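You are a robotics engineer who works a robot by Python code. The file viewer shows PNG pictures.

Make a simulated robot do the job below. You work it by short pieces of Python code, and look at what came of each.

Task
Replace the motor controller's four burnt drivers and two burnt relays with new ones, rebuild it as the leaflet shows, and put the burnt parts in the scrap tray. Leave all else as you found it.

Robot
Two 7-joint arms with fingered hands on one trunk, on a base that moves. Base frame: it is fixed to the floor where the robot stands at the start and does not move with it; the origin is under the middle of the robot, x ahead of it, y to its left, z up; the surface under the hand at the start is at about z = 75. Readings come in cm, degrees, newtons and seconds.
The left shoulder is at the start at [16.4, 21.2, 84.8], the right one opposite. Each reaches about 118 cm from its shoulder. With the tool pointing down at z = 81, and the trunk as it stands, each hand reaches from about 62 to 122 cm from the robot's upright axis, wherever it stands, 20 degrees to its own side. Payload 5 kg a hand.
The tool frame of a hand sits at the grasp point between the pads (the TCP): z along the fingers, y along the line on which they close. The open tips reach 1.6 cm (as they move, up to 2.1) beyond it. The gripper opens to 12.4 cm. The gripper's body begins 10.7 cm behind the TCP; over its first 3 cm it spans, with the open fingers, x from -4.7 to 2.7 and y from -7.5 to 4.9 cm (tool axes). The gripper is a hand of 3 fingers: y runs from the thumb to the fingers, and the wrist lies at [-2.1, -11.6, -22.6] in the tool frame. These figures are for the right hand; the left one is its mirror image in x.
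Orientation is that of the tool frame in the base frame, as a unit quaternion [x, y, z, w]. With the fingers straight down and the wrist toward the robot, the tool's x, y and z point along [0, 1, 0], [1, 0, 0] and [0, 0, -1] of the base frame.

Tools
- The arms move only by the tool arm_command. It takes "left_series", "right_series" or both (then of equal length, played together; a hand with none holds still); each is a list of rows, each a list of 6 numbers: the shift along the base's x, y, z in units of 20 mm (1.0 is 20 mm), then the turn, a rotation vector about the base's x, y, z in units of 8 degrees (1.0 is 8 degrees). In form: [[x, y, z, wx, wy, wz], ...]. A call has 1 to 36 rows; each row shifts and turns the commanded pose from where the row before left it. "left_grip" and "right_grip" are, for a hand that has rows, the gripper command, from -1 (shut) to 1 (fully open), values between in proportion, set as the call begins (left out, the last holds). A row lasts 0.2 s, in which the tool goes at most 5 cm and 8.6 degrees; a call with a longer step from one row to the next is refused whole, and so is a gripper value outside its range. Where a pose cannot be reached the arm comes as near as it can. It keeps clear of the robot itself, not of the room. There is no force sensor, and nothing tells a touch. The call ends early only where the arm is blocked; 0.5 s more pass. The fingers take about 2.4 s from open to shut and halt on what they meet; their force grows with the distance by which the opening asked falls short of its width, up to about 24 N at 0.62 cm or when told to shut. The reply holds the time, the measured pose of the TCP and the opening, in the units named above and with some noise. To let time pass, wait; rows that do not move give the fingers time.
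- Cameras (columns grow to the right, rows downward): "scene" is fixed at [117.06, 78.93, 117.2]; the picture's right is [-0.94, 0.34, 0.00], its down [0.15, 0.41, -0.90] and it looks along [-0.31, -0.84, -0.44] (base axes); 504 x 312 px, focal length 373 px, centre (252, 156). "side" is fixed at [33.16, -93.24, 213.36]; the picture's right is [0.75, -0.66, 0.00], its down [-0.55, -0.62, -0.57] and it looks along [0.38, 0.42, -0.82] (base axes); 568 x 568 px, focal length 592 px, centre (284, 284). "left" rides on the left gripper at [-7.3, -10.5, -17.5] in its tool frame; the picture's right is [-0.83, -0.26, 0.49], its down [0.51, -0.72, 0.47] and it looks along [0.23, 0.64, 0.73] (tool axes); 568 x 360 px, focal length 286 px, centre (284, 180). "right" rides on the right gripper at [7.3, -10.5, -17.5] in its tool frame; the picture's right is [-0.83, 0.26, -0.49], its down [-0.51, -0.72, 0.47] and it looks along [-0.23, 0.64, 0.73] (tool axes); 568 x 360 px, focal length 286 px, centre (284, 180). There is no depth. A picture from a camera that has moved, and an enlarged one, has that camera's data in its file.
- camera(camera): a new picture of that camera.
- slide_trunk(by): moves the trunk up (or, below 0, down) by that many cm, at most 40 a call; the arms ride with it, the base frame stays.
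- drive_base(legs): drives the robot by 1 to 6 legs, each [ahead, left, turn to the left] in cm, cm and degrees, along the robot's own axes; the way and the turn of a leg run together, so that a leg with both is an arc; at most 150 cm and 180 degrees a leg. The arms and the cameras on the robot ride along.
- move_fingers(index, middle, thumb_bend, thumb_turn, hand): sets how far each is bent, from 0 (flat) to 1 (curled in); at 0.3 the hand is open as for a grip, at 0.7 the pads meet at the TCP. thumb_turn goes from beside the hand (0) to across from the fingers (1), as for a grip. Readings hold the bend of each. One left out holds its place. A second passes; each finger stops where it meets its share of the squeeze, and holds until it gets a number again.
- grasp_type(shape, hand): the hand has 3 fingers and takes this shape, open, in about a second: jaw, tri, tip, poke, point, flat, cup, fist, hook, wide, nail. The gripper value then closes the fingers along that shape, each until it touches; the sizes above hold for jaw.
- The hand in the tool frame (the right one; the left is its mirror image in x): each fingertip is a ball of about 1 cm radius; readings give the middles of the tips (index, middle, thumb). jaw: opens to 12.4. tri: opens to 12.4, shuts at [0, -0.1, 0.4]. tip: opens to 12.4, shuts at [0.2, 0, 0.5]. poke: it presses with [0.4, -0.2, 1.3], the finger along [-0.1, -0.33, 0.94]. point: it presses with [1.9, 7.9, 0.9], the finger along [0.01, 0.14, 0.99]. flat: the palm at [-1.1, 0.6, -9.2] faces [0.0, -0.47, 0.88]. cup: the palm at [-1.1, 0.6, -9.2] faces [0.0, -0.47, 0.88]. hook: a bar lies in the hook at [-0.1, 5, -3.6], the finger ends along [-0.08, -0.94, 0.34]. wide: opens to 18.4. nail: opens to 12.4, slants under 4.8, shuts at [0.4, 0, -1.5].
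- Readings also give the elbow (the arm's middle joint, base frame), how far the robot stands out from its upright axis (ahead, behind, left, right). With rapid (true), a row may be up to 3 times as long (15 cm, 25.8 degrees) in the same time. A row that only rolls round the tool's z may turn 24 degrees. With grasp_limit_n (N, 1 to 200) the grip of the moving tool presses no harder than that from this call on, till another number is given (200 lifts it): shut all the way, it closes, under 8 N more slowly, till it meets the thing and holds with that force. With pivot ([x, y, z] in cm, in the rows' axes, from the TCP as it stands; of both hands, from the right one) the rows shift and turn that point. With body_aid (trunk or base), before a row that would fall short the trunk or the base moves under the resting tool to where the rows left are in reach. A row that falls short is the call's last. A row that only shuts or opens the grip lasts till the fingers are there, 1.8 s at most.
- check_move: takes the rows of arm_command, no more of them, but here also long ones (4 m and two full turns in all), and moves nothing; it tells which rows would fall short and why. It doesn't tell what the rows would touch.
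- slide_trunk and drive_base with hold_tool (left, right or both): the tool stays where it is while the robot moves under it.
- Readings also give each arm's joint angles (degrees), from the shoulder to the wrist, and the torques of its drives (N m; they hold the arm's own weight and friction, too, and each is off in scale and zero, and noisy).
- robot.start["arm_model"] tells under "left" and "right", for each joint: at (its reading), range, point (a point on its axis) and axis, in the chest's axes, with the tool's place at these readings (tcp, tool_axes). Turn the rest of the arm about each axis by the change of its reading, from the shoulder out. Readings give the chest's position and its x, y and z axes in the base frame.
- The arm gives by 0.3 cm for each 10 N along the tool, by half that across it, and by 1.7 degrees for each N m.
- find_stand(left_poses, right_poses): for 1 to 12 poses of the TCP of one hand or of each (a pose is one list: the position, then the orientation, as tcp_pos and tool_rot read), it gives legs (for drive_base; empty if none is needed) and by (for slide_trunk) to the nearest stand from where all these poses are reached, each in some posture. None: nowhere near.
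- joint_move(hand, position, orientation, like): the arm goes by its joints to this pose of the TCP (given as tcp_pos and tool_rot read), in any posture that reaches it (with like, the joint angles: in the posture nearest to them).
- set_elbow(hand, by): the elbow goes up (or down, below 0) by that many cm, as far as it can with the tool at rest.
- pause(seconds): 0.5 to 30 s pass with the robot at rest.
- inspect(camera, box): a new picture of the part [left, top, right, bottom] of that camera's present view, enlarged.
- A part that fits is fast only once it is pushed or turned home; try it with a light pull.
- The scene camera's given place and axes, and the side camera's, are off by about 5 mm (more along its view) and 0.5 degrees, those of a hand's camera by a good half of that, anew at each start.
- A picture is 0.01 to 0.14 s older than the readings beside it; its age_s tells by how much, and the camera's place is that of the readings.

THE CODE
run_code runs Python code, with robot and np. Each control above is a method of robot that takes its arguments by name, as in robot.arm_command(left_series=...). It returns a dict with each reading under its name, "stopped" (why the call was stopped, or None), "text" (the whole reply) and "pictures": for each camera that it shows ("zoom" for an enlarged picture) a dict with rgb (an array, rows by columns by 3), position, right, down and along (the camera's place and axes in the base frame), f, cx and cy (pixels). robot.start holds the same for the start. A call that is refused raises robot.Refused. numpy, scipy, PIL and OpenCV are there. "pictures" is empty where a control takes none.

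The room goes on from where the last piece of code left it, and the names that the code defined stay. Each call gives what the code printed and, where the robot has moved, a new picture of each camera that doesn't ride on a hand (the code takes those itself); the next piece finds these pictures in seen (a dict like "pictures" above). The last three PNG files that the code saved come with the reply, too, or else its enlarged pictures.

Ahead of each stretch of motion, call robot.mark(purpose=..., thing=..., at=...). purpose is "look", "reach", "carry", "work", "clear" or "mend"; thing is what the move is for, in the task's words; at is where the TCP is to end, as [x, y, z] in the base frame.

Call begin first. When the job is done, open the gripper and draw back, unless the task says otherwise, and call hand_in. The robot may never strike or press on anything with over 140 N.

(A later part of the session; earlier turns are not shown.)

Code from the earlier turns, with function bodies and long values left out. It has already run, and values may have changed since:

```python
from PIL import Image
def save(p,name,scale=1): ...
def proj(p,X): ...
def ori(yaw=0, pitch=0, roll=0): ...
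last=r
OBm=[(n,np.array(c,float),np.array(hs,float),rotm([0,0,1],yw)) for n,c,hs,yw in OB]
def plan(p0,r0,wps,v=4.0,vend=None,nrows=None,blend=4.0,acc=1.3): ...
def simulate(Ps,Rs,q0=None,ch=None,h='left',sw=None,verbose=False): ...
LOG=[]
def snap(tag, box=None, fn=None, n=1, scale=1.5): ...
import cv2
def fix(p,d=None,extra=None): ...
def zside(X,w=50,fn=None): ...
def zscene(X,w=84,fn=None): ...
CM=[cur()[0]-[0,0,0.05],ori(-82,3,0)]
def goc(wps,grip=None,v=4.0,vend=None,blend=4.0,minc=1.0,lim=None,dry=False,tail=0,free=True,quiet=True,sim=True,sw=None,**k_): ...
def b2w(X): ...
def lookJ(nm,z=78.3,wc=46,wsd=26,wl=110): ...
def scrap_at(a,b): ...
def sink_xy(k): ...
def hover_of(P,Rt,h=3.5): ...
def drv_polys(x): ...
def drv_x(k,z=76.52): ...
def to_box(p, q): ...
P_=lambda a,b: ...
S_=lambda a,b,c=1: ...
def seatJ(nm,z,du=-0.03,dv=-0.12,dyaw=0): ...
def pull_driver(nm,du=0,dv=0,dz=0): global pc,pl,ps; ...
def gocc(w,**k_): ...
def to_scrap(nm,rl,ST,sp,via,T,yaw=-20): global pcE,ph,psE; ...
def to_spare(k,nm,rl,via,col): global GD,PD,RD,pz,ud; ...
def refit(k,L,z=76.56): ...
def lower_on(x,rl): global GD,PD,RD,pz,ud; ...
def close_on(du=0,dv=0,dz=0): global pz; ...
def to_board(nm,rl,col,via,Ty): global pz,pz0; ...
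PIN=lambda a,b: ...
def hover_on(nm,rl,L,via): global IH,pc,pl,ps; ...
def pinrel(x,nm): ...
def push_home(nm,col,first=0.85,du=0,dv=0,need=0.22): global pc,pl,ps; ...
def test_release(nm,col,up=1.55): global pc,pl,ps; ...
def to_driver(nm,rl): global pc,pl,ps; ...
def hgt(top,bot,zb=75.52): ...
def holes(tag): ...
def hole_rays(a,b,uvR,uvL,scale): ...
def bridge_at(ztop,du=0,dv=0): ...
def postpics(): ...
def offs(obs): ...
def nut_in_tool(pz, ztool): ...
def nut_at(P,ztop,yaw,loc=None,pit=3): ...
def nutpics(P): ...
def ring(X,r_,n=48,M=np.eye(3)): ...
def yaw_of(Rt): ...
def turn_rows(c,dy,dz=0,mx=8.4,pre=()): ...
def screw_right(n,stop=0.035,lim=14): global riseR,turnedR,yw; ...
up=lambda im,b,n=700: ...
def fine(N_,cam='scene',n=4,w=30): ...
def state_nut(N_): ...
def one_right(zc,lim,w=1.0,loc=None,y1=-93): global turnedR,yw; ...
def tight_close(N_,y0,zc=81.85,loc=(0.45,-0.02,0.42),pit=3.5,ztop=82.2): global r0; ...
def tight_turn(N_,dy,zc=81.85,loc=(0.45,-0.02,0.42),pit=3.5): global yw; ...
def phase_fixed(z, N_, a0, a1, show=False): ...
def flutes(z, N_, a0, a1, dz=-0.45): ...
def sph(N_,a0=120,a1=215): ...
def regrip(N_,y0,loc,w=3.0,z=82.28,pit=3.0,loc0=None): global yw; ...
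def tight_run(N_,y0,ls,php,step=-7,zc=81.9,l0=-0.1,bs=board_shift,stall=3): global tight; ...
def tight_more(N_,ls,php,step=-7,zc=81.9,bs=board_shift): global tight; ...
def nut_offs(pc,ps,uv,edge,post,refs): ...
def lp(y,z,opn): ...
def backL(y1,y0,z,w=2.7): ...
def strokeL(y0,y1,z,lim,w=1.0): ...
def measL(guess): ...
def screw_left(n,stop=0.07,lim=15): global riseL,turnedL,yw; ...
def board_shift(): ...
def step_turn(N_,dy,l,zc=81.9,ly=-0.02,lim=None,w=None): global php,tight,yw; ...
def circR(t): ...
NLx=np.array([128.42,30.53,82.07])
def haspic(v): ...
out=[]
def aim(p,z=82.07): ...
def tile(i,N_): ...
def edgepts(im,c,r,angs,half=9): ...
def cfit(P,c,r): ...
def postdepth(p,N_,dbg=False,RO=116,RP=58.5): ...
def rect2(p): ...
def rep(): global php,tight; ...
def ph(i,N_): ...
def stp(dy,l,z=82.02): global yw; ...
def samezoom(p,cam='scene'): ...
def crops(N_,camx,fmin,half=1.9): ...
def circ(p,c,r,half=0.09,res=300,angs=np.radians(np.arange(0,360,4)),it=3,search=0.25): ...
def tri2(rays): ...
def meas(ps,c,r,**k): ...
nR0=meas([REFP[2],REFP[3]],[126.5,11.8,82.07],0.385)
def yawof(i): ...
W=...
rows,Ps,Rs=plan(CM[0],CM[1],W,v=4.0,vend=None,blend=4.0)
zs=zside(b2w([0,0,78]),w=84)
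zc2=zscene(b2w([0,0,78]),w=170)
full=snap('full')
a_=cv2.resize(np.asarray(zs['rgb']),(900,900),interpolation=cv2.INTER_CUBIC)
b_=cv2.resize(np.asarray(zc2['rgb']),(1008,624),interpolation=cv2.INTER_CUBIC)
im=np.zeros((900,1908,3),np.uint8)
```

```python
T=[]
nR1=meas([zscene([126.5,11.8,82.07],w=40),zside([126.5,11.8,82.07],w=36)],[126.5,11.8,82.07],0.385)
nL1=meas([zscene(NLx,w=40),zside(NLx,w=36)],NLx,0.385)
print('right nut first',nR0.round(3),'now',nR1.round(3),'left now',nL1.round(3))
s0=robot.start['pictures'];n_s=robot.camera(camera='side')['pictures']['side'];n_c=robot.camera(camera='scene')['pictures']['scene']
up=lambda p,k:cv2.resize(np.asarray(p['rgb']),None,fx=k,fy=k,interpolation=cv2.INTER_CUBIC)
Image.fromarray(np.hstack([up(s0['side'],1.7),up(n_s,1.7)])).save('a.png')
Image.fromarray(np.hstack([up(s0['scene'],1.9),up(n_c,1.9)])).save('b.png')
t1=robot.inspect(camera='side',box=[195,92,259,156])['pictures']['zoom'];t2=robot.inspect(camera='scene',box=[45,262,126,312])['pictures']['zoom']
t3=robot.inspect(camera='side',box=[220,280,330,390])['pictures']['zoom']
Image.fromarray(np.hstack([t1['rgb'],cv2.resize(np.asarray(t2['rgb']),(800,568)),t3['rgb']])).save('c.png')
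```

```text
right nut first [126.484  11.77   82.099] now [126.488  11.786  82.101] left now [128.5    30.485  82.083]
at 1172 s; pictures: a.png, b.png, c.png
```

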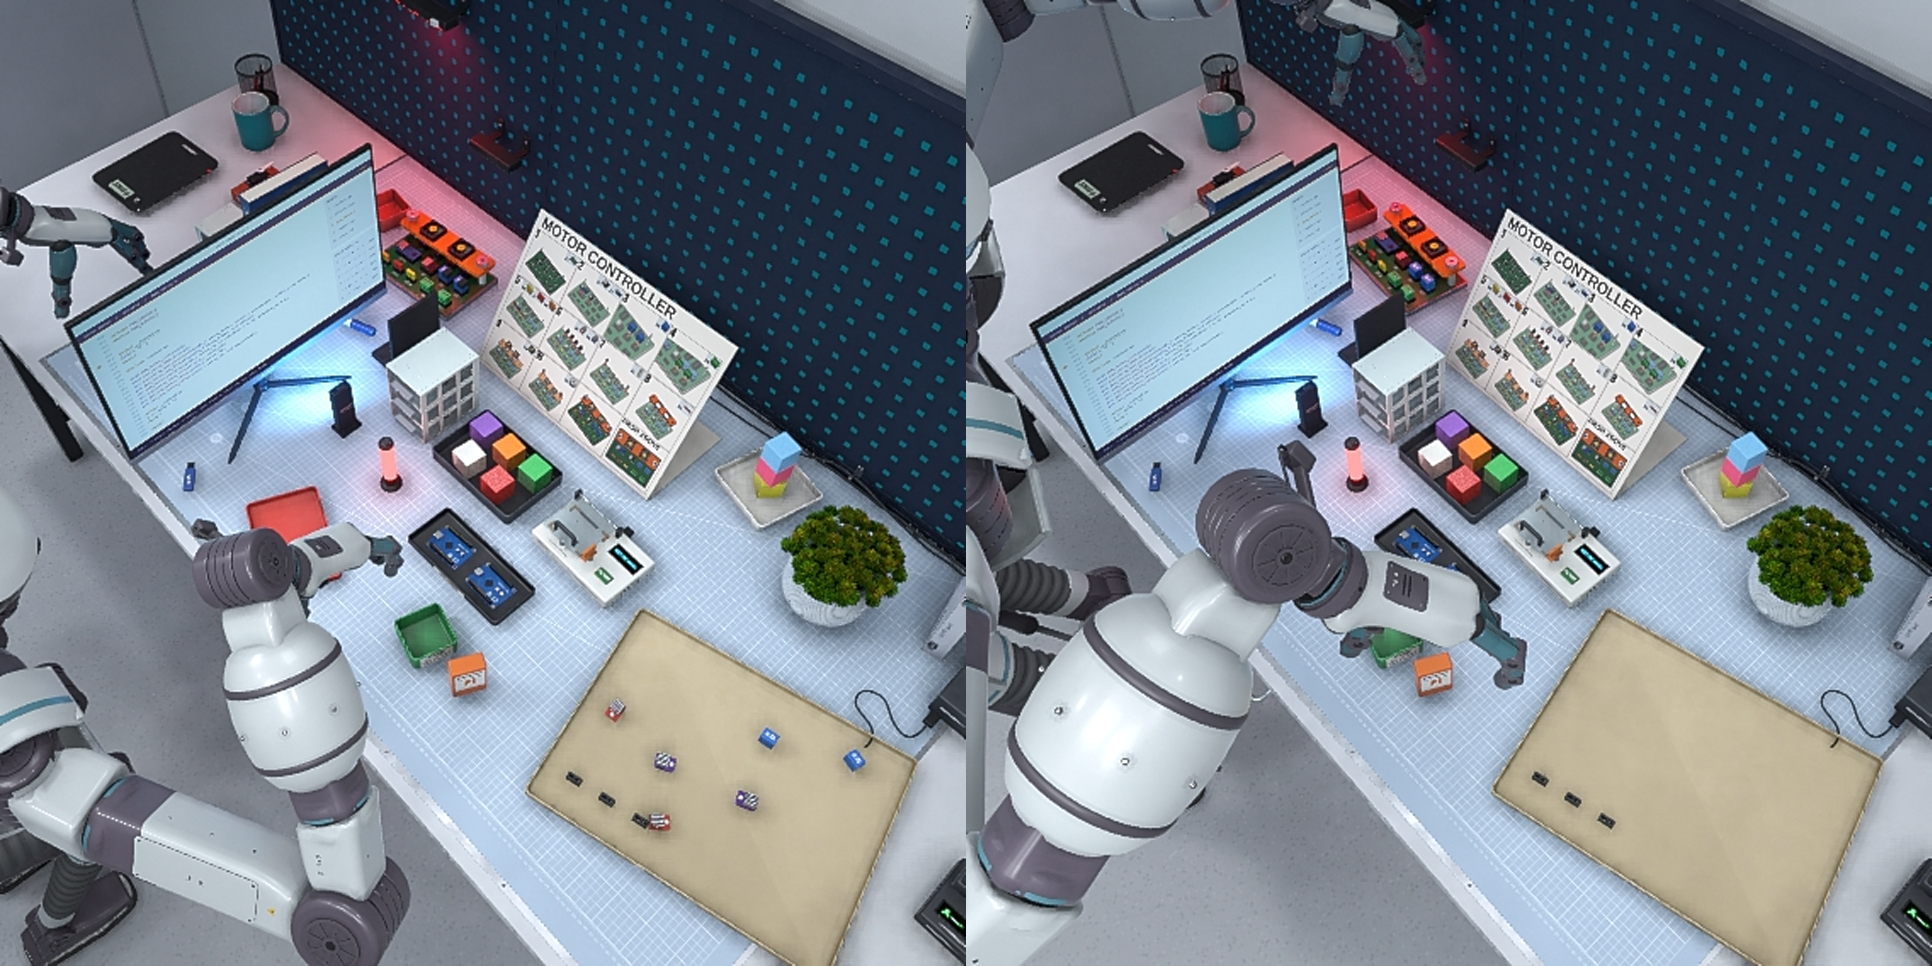

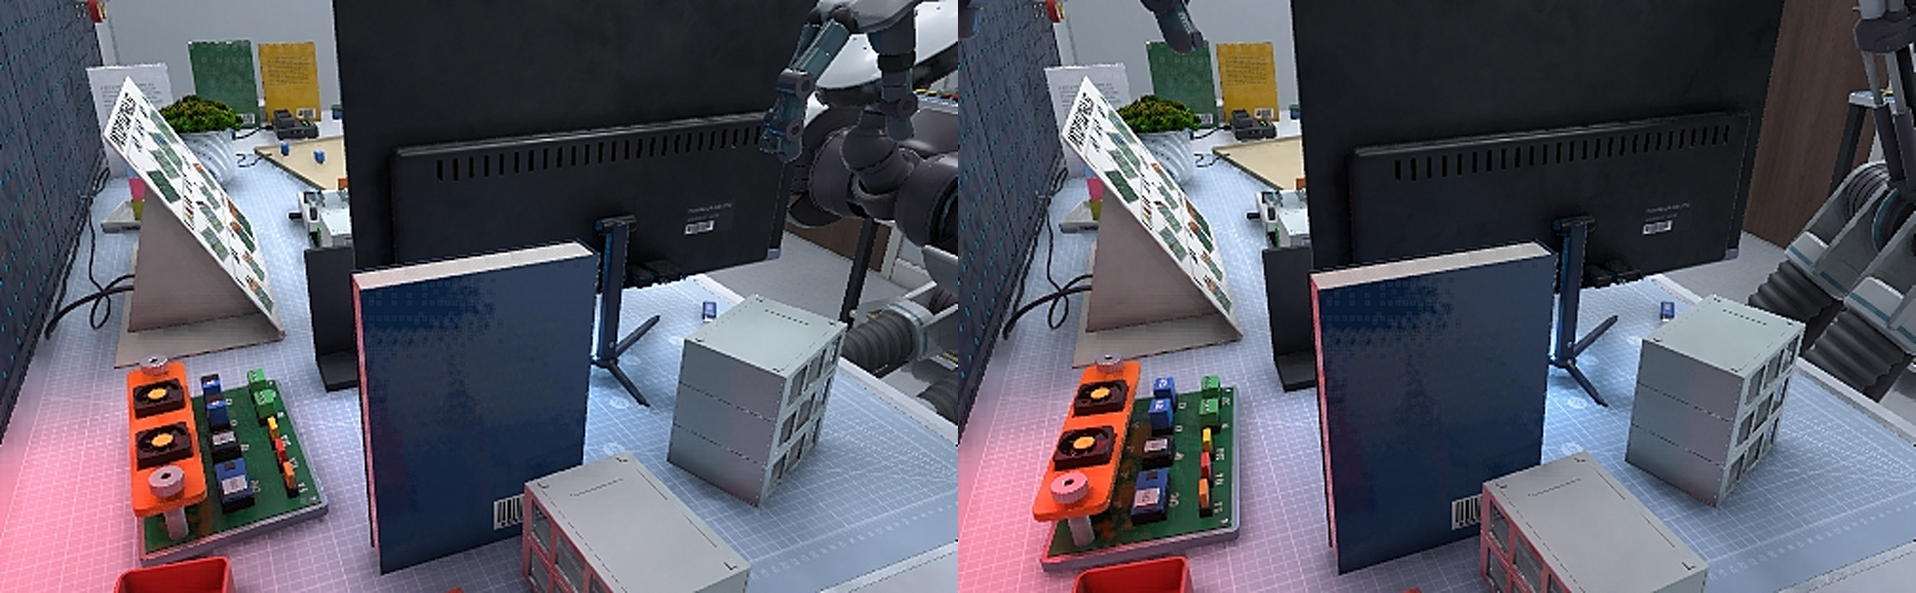

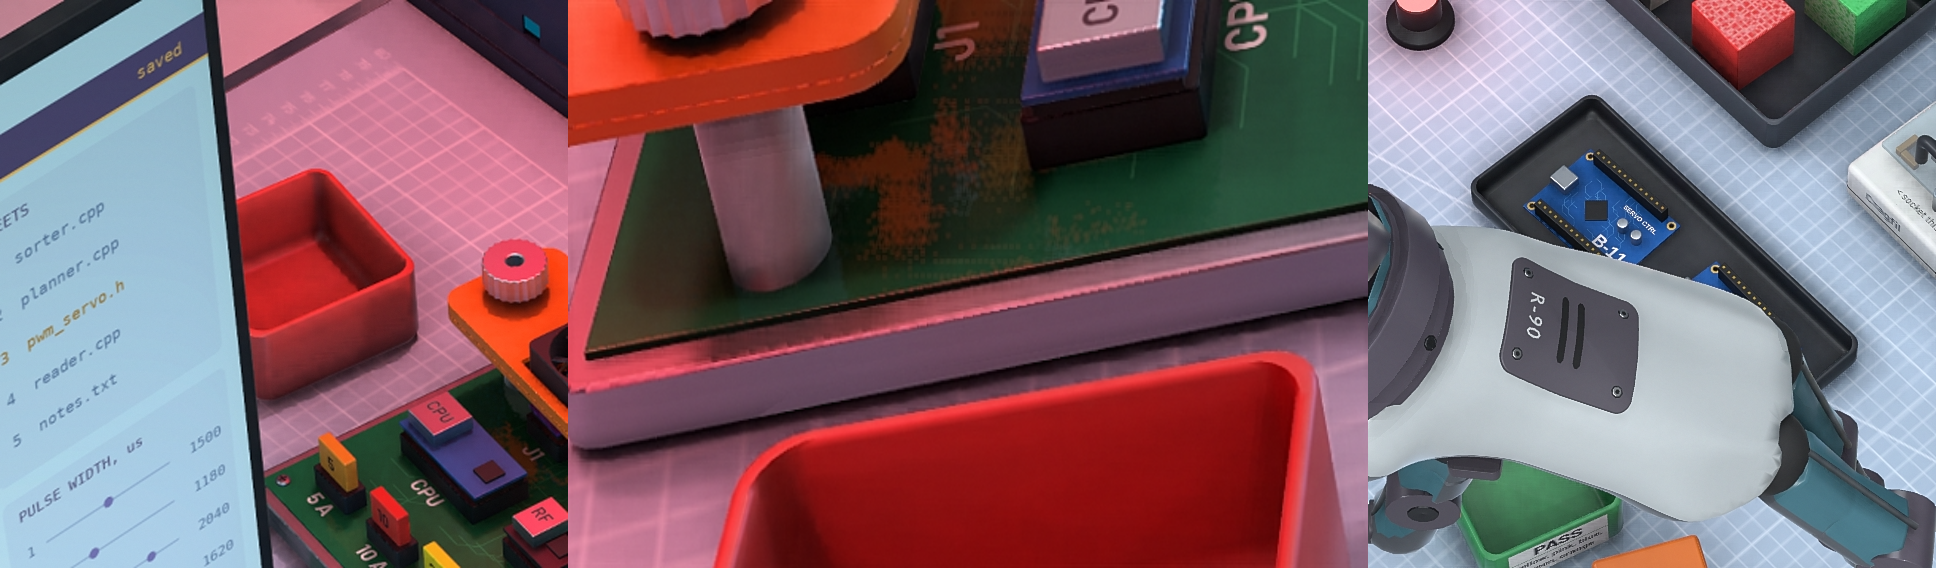

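```python
pr=robot.camera(camera='right')['pictures']['right']
save(pr,'a.png',2.5)
# where the red front tray is
p0_=fix(s0['side']);d=np.array(p0_['along'])+np.array(p0_['right'])*(172-p0_['cx'])/p0_['f']+np.array(p0_['down'])*(312-p0_['cy'])/p0_['f']
O=np.array(p0_['position']);TRY=O+d*(76-O[2])/d[2];print(TRY)
cand=[]
for i,p in enumerate(LOG):
    dd=TRY-np.array(p['position'])
    if dd@np.array(p['along'])>0:
        u_,v_=proj(p,TRY)
        if 30<u_<538 and 20<v_<340:cand.append((i,p['tag'],round(p['f'])))
print(cand[-12:])
for nm,p in (('right',pr),('scene',n_c),('left',full)):
    dd=TRY-np.array(p['position']);print(nm,dd@np.array(p['along']),proj(p,TRY))
```

```text
[66.326 -9.014 76.   ]
[(171, 'scrap', 286), (172, 'scrapz', 854), (173, 'drop1', 286), (208, 'drop2', 286), (209, 'drop2z', 811), (237, 'drop3', 286), (238, 'drop3z', 676), (260, 'drop4', 286), (261, 'drop4z', 676), (285, 'drop5', 286), (286, 'drop5z', 676)]
right 27.847927436614295 [-426.695  508.325]
scene 107.95181837192447 [312.277 132.378]
left 7.268186619978986 [3110.605 1169.248]
at 1172 s; pictures: a.png
```

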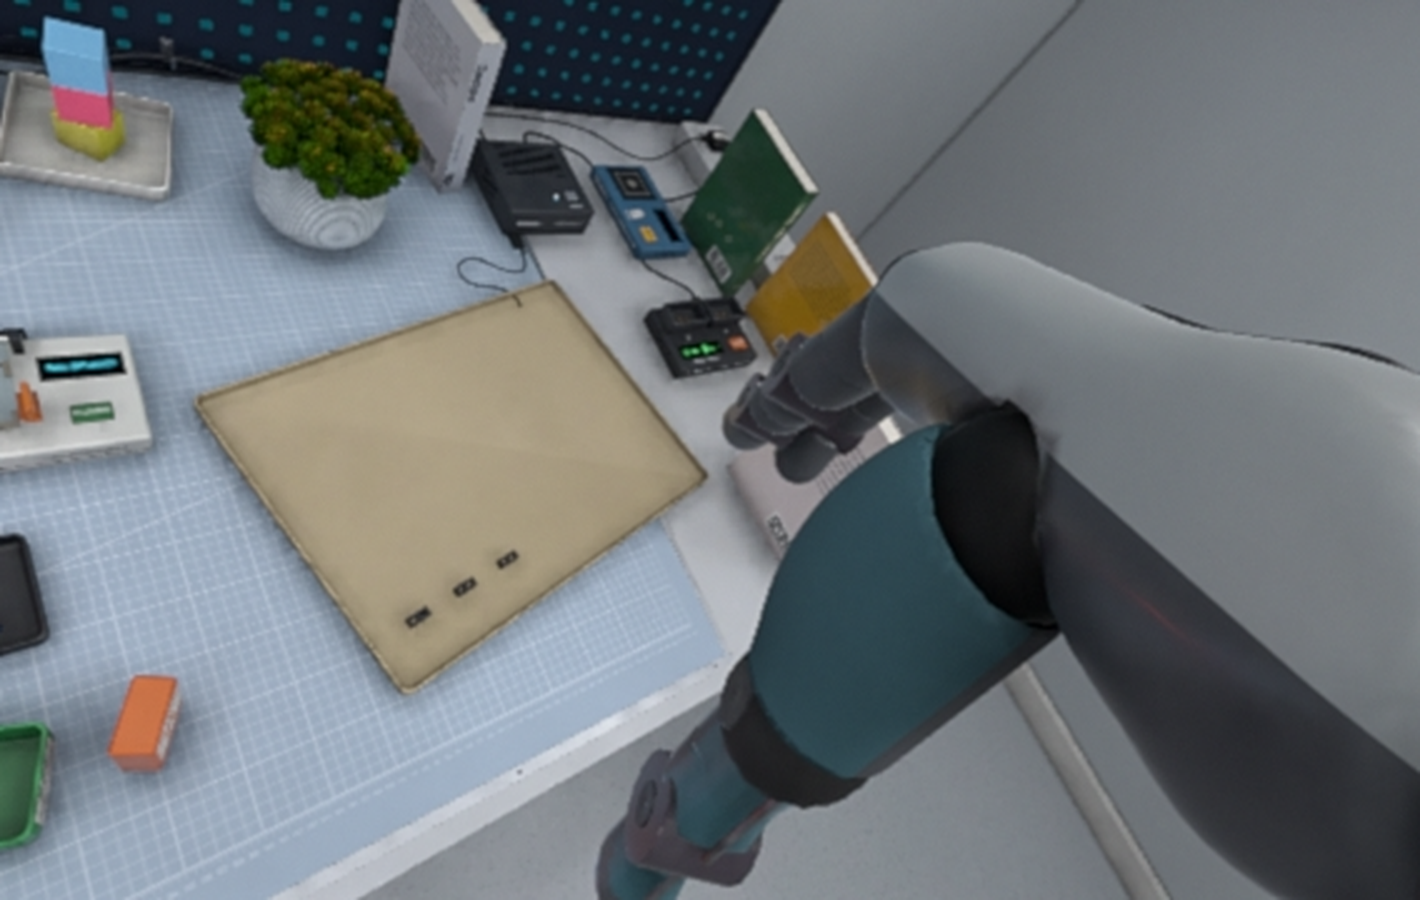

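```python
zt=robot.inspect(camera='scene',box=[280,110,364,162])['pictures']['zoom']
print([(i,LOG[i]['tag']) for i in range(284,330)])
L_=[LOG[172],LOG[286]]
extra=[]
for k,v in out:
    dd=TRY-np.array(v['position'])
    if dd@np.array(v['along'])>0 and v['f']>500:
        u_,v_=proj(v,TRY);h,w_=v['rgb'].shape[:2]
        if 60<u_<w_-60 and 40<v_<h-40 and not any(v['rgb'] is e[1]['rgb'] for e in extra):extra.append((k,v))
print([(k,round(v['f']),np.round(v['position'])) for k,v in extra])
T=[cv2.resize(np.asarray(p['rgb']),(600,380)) for p in [zt]+L_+[v for k,v in extra][-6:]]
while len(T)%3:T.append(np.zeros_like(T[0]))
Image.fromarray(np.vstack([np.hstack(T[i:i+3]) for i in range(0,len(T),3)])).save('a.png')
```

```text
[(284, 'J2held'), (285, 'drop5'), (286, 'drop5z'), (287, 'red2_1'), (288, 'red2_1z'), (289, 'stand2'), (290, 'pur1_side'), (291, 'low'), (292, 'closed'), (293, 'up'), (294, 'back'), (295, 'J2_f'), (296, 'J2_z'), (297, 'J2_f'), (298, 'J2_z'), (299, 'J2_f'), (300, 'J2_z'), (301, 'J2_f'), (302, 'J2_z'), (303, 'J2_f'), (304, 'J2_z'), (305, 'J1_f'), (306, 'J1_z'), (307, 'J1_f'), (308, 'J1_z'), (309, 'J1held'), (310, 'scr'), (311, 'pur1_1'), (312, 'pur1_1z'), (313, 'low'), (314, 'closed'), (315, 'up'), (316, 'back'), (317, 'J1_f'), (318, 'J1_z'), (319, 'J1_f'), (320, 'J1_z'), (321, 'J1_f'), (322, 'J1_z'), (323, 'J1_f'), (324, 'J1_z'), (325, 'J1_f'), (326, 'J1_z'), (327, 'br_hover'), (328, 'br_low'), (329, 'h0R')]
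[("seen['side']", 592, array([ 33., -93., 213.])), ('S', 592, array([ 33., -93., 213.])), ('m3', 531, array([117.,  79., 117.])), ('n1', 1128, array([ 33., -93., 213.])), ('n3', 582, array([117.,  79., 117.])), ('t2', 935, array([ 50., -26., 153.])), ('t3', 582, array([117.,  79., 117.])), ('LOG[172]', 854, array([ 52., -11., 100.])), ('p2', 592, array([ 33., -93., 213.])), ("P0['side']", 592, array([ 33., -93., 213.])), ('Sx', 592, array([ 33., -94., 214.])), ('ZS', 1680, array([ 33., -93., 213.])), ('S3f', 592, array([ 33., -94., 214.]))]
at 1172 s; pictures: a.png
```

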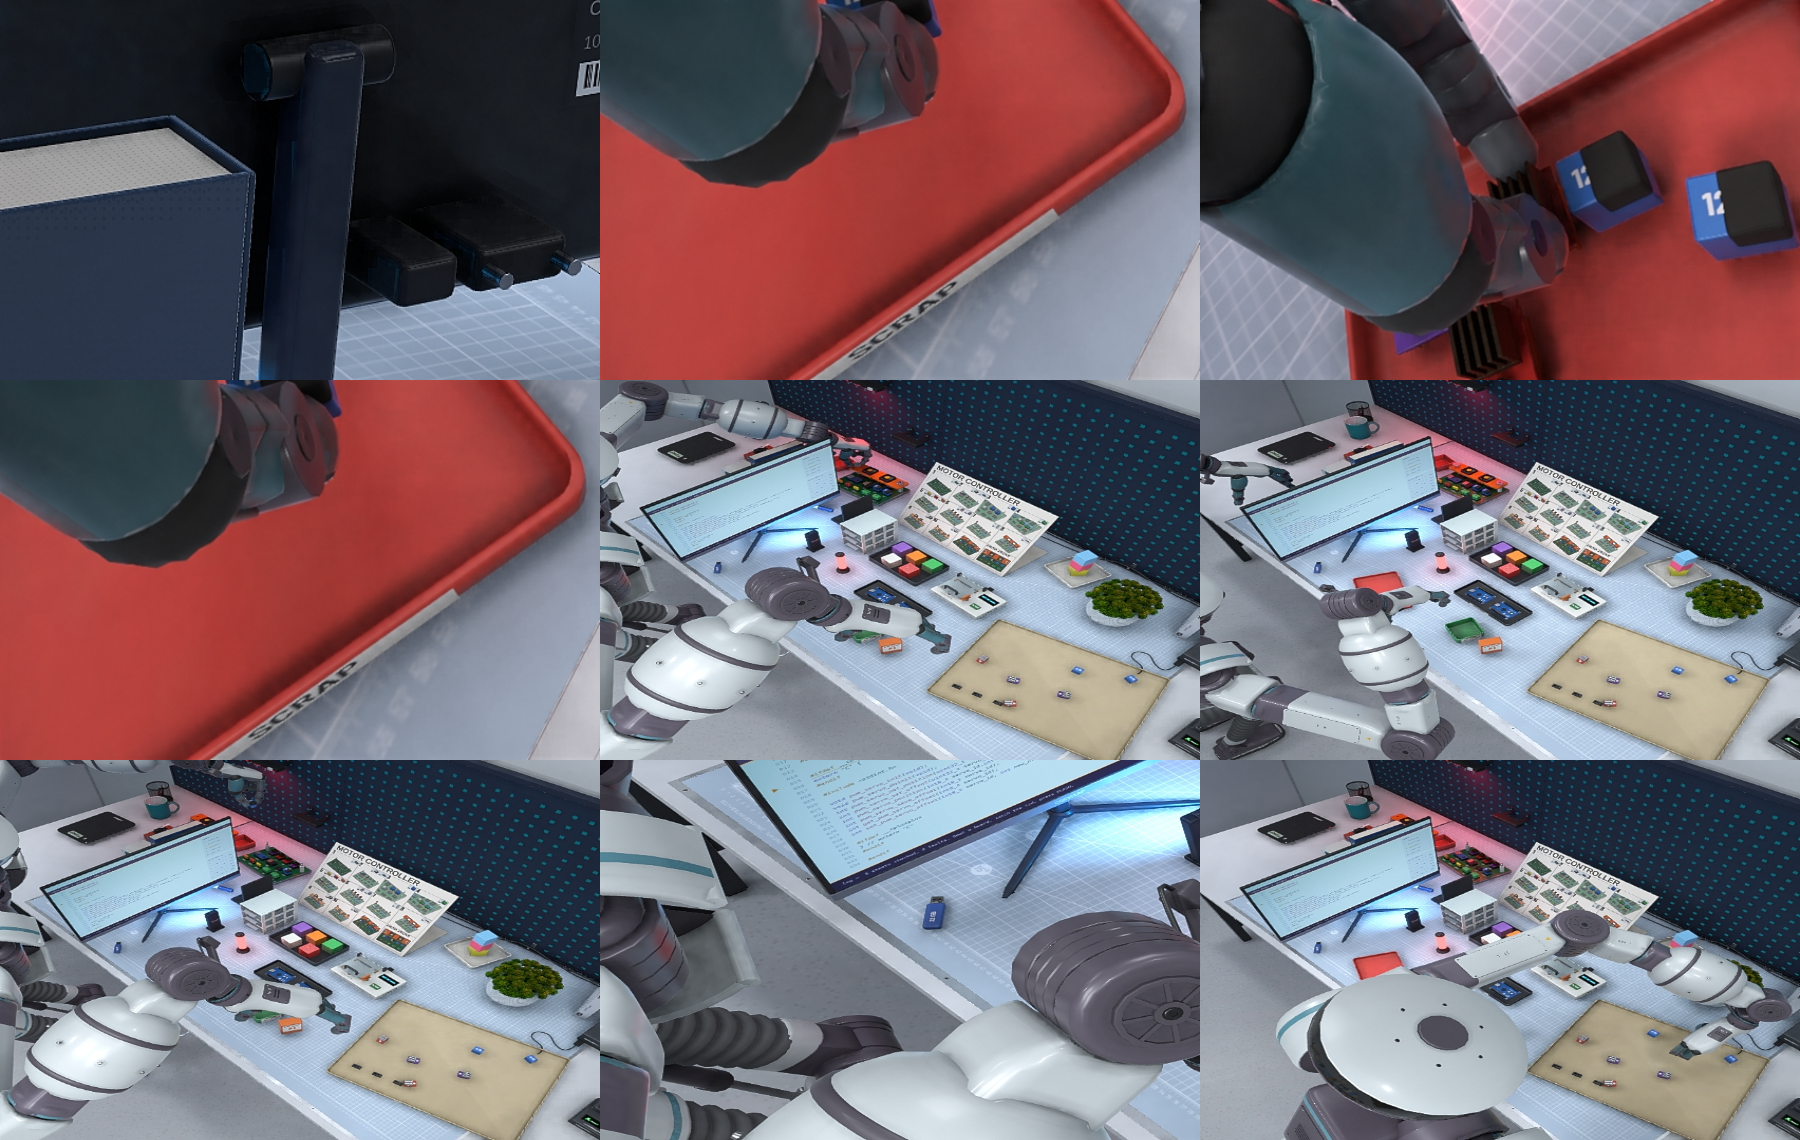

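```python
save(LOG[310],'a.png',2.5);print(LOG[310]['tool'][0],LOG[310]['f'])
print(last['left_grip_width'],last['right_grip_width'],last['left_tcp_pos'],last['right_tcp_pos'])
```

```text
[ 64.91 -17.44  78.02] 1708.5
12.02 12.39 [122.81, 26.01, 113.62] [57.91, -62.46, 128.01]
at 1172 s; pictures: a.png
```

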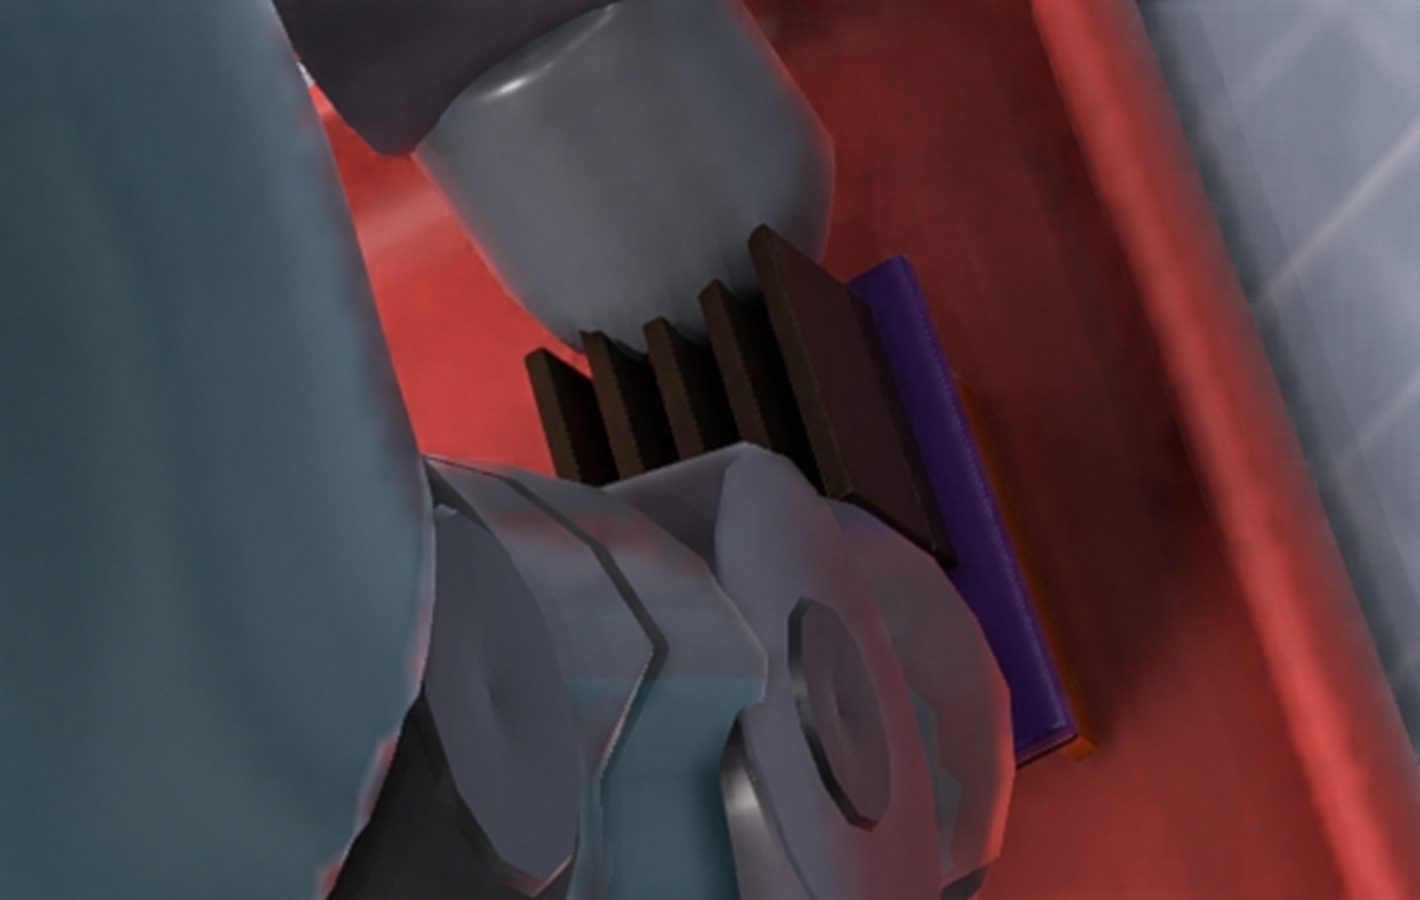

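Request:
hand_in()

```text
Handed in.
```

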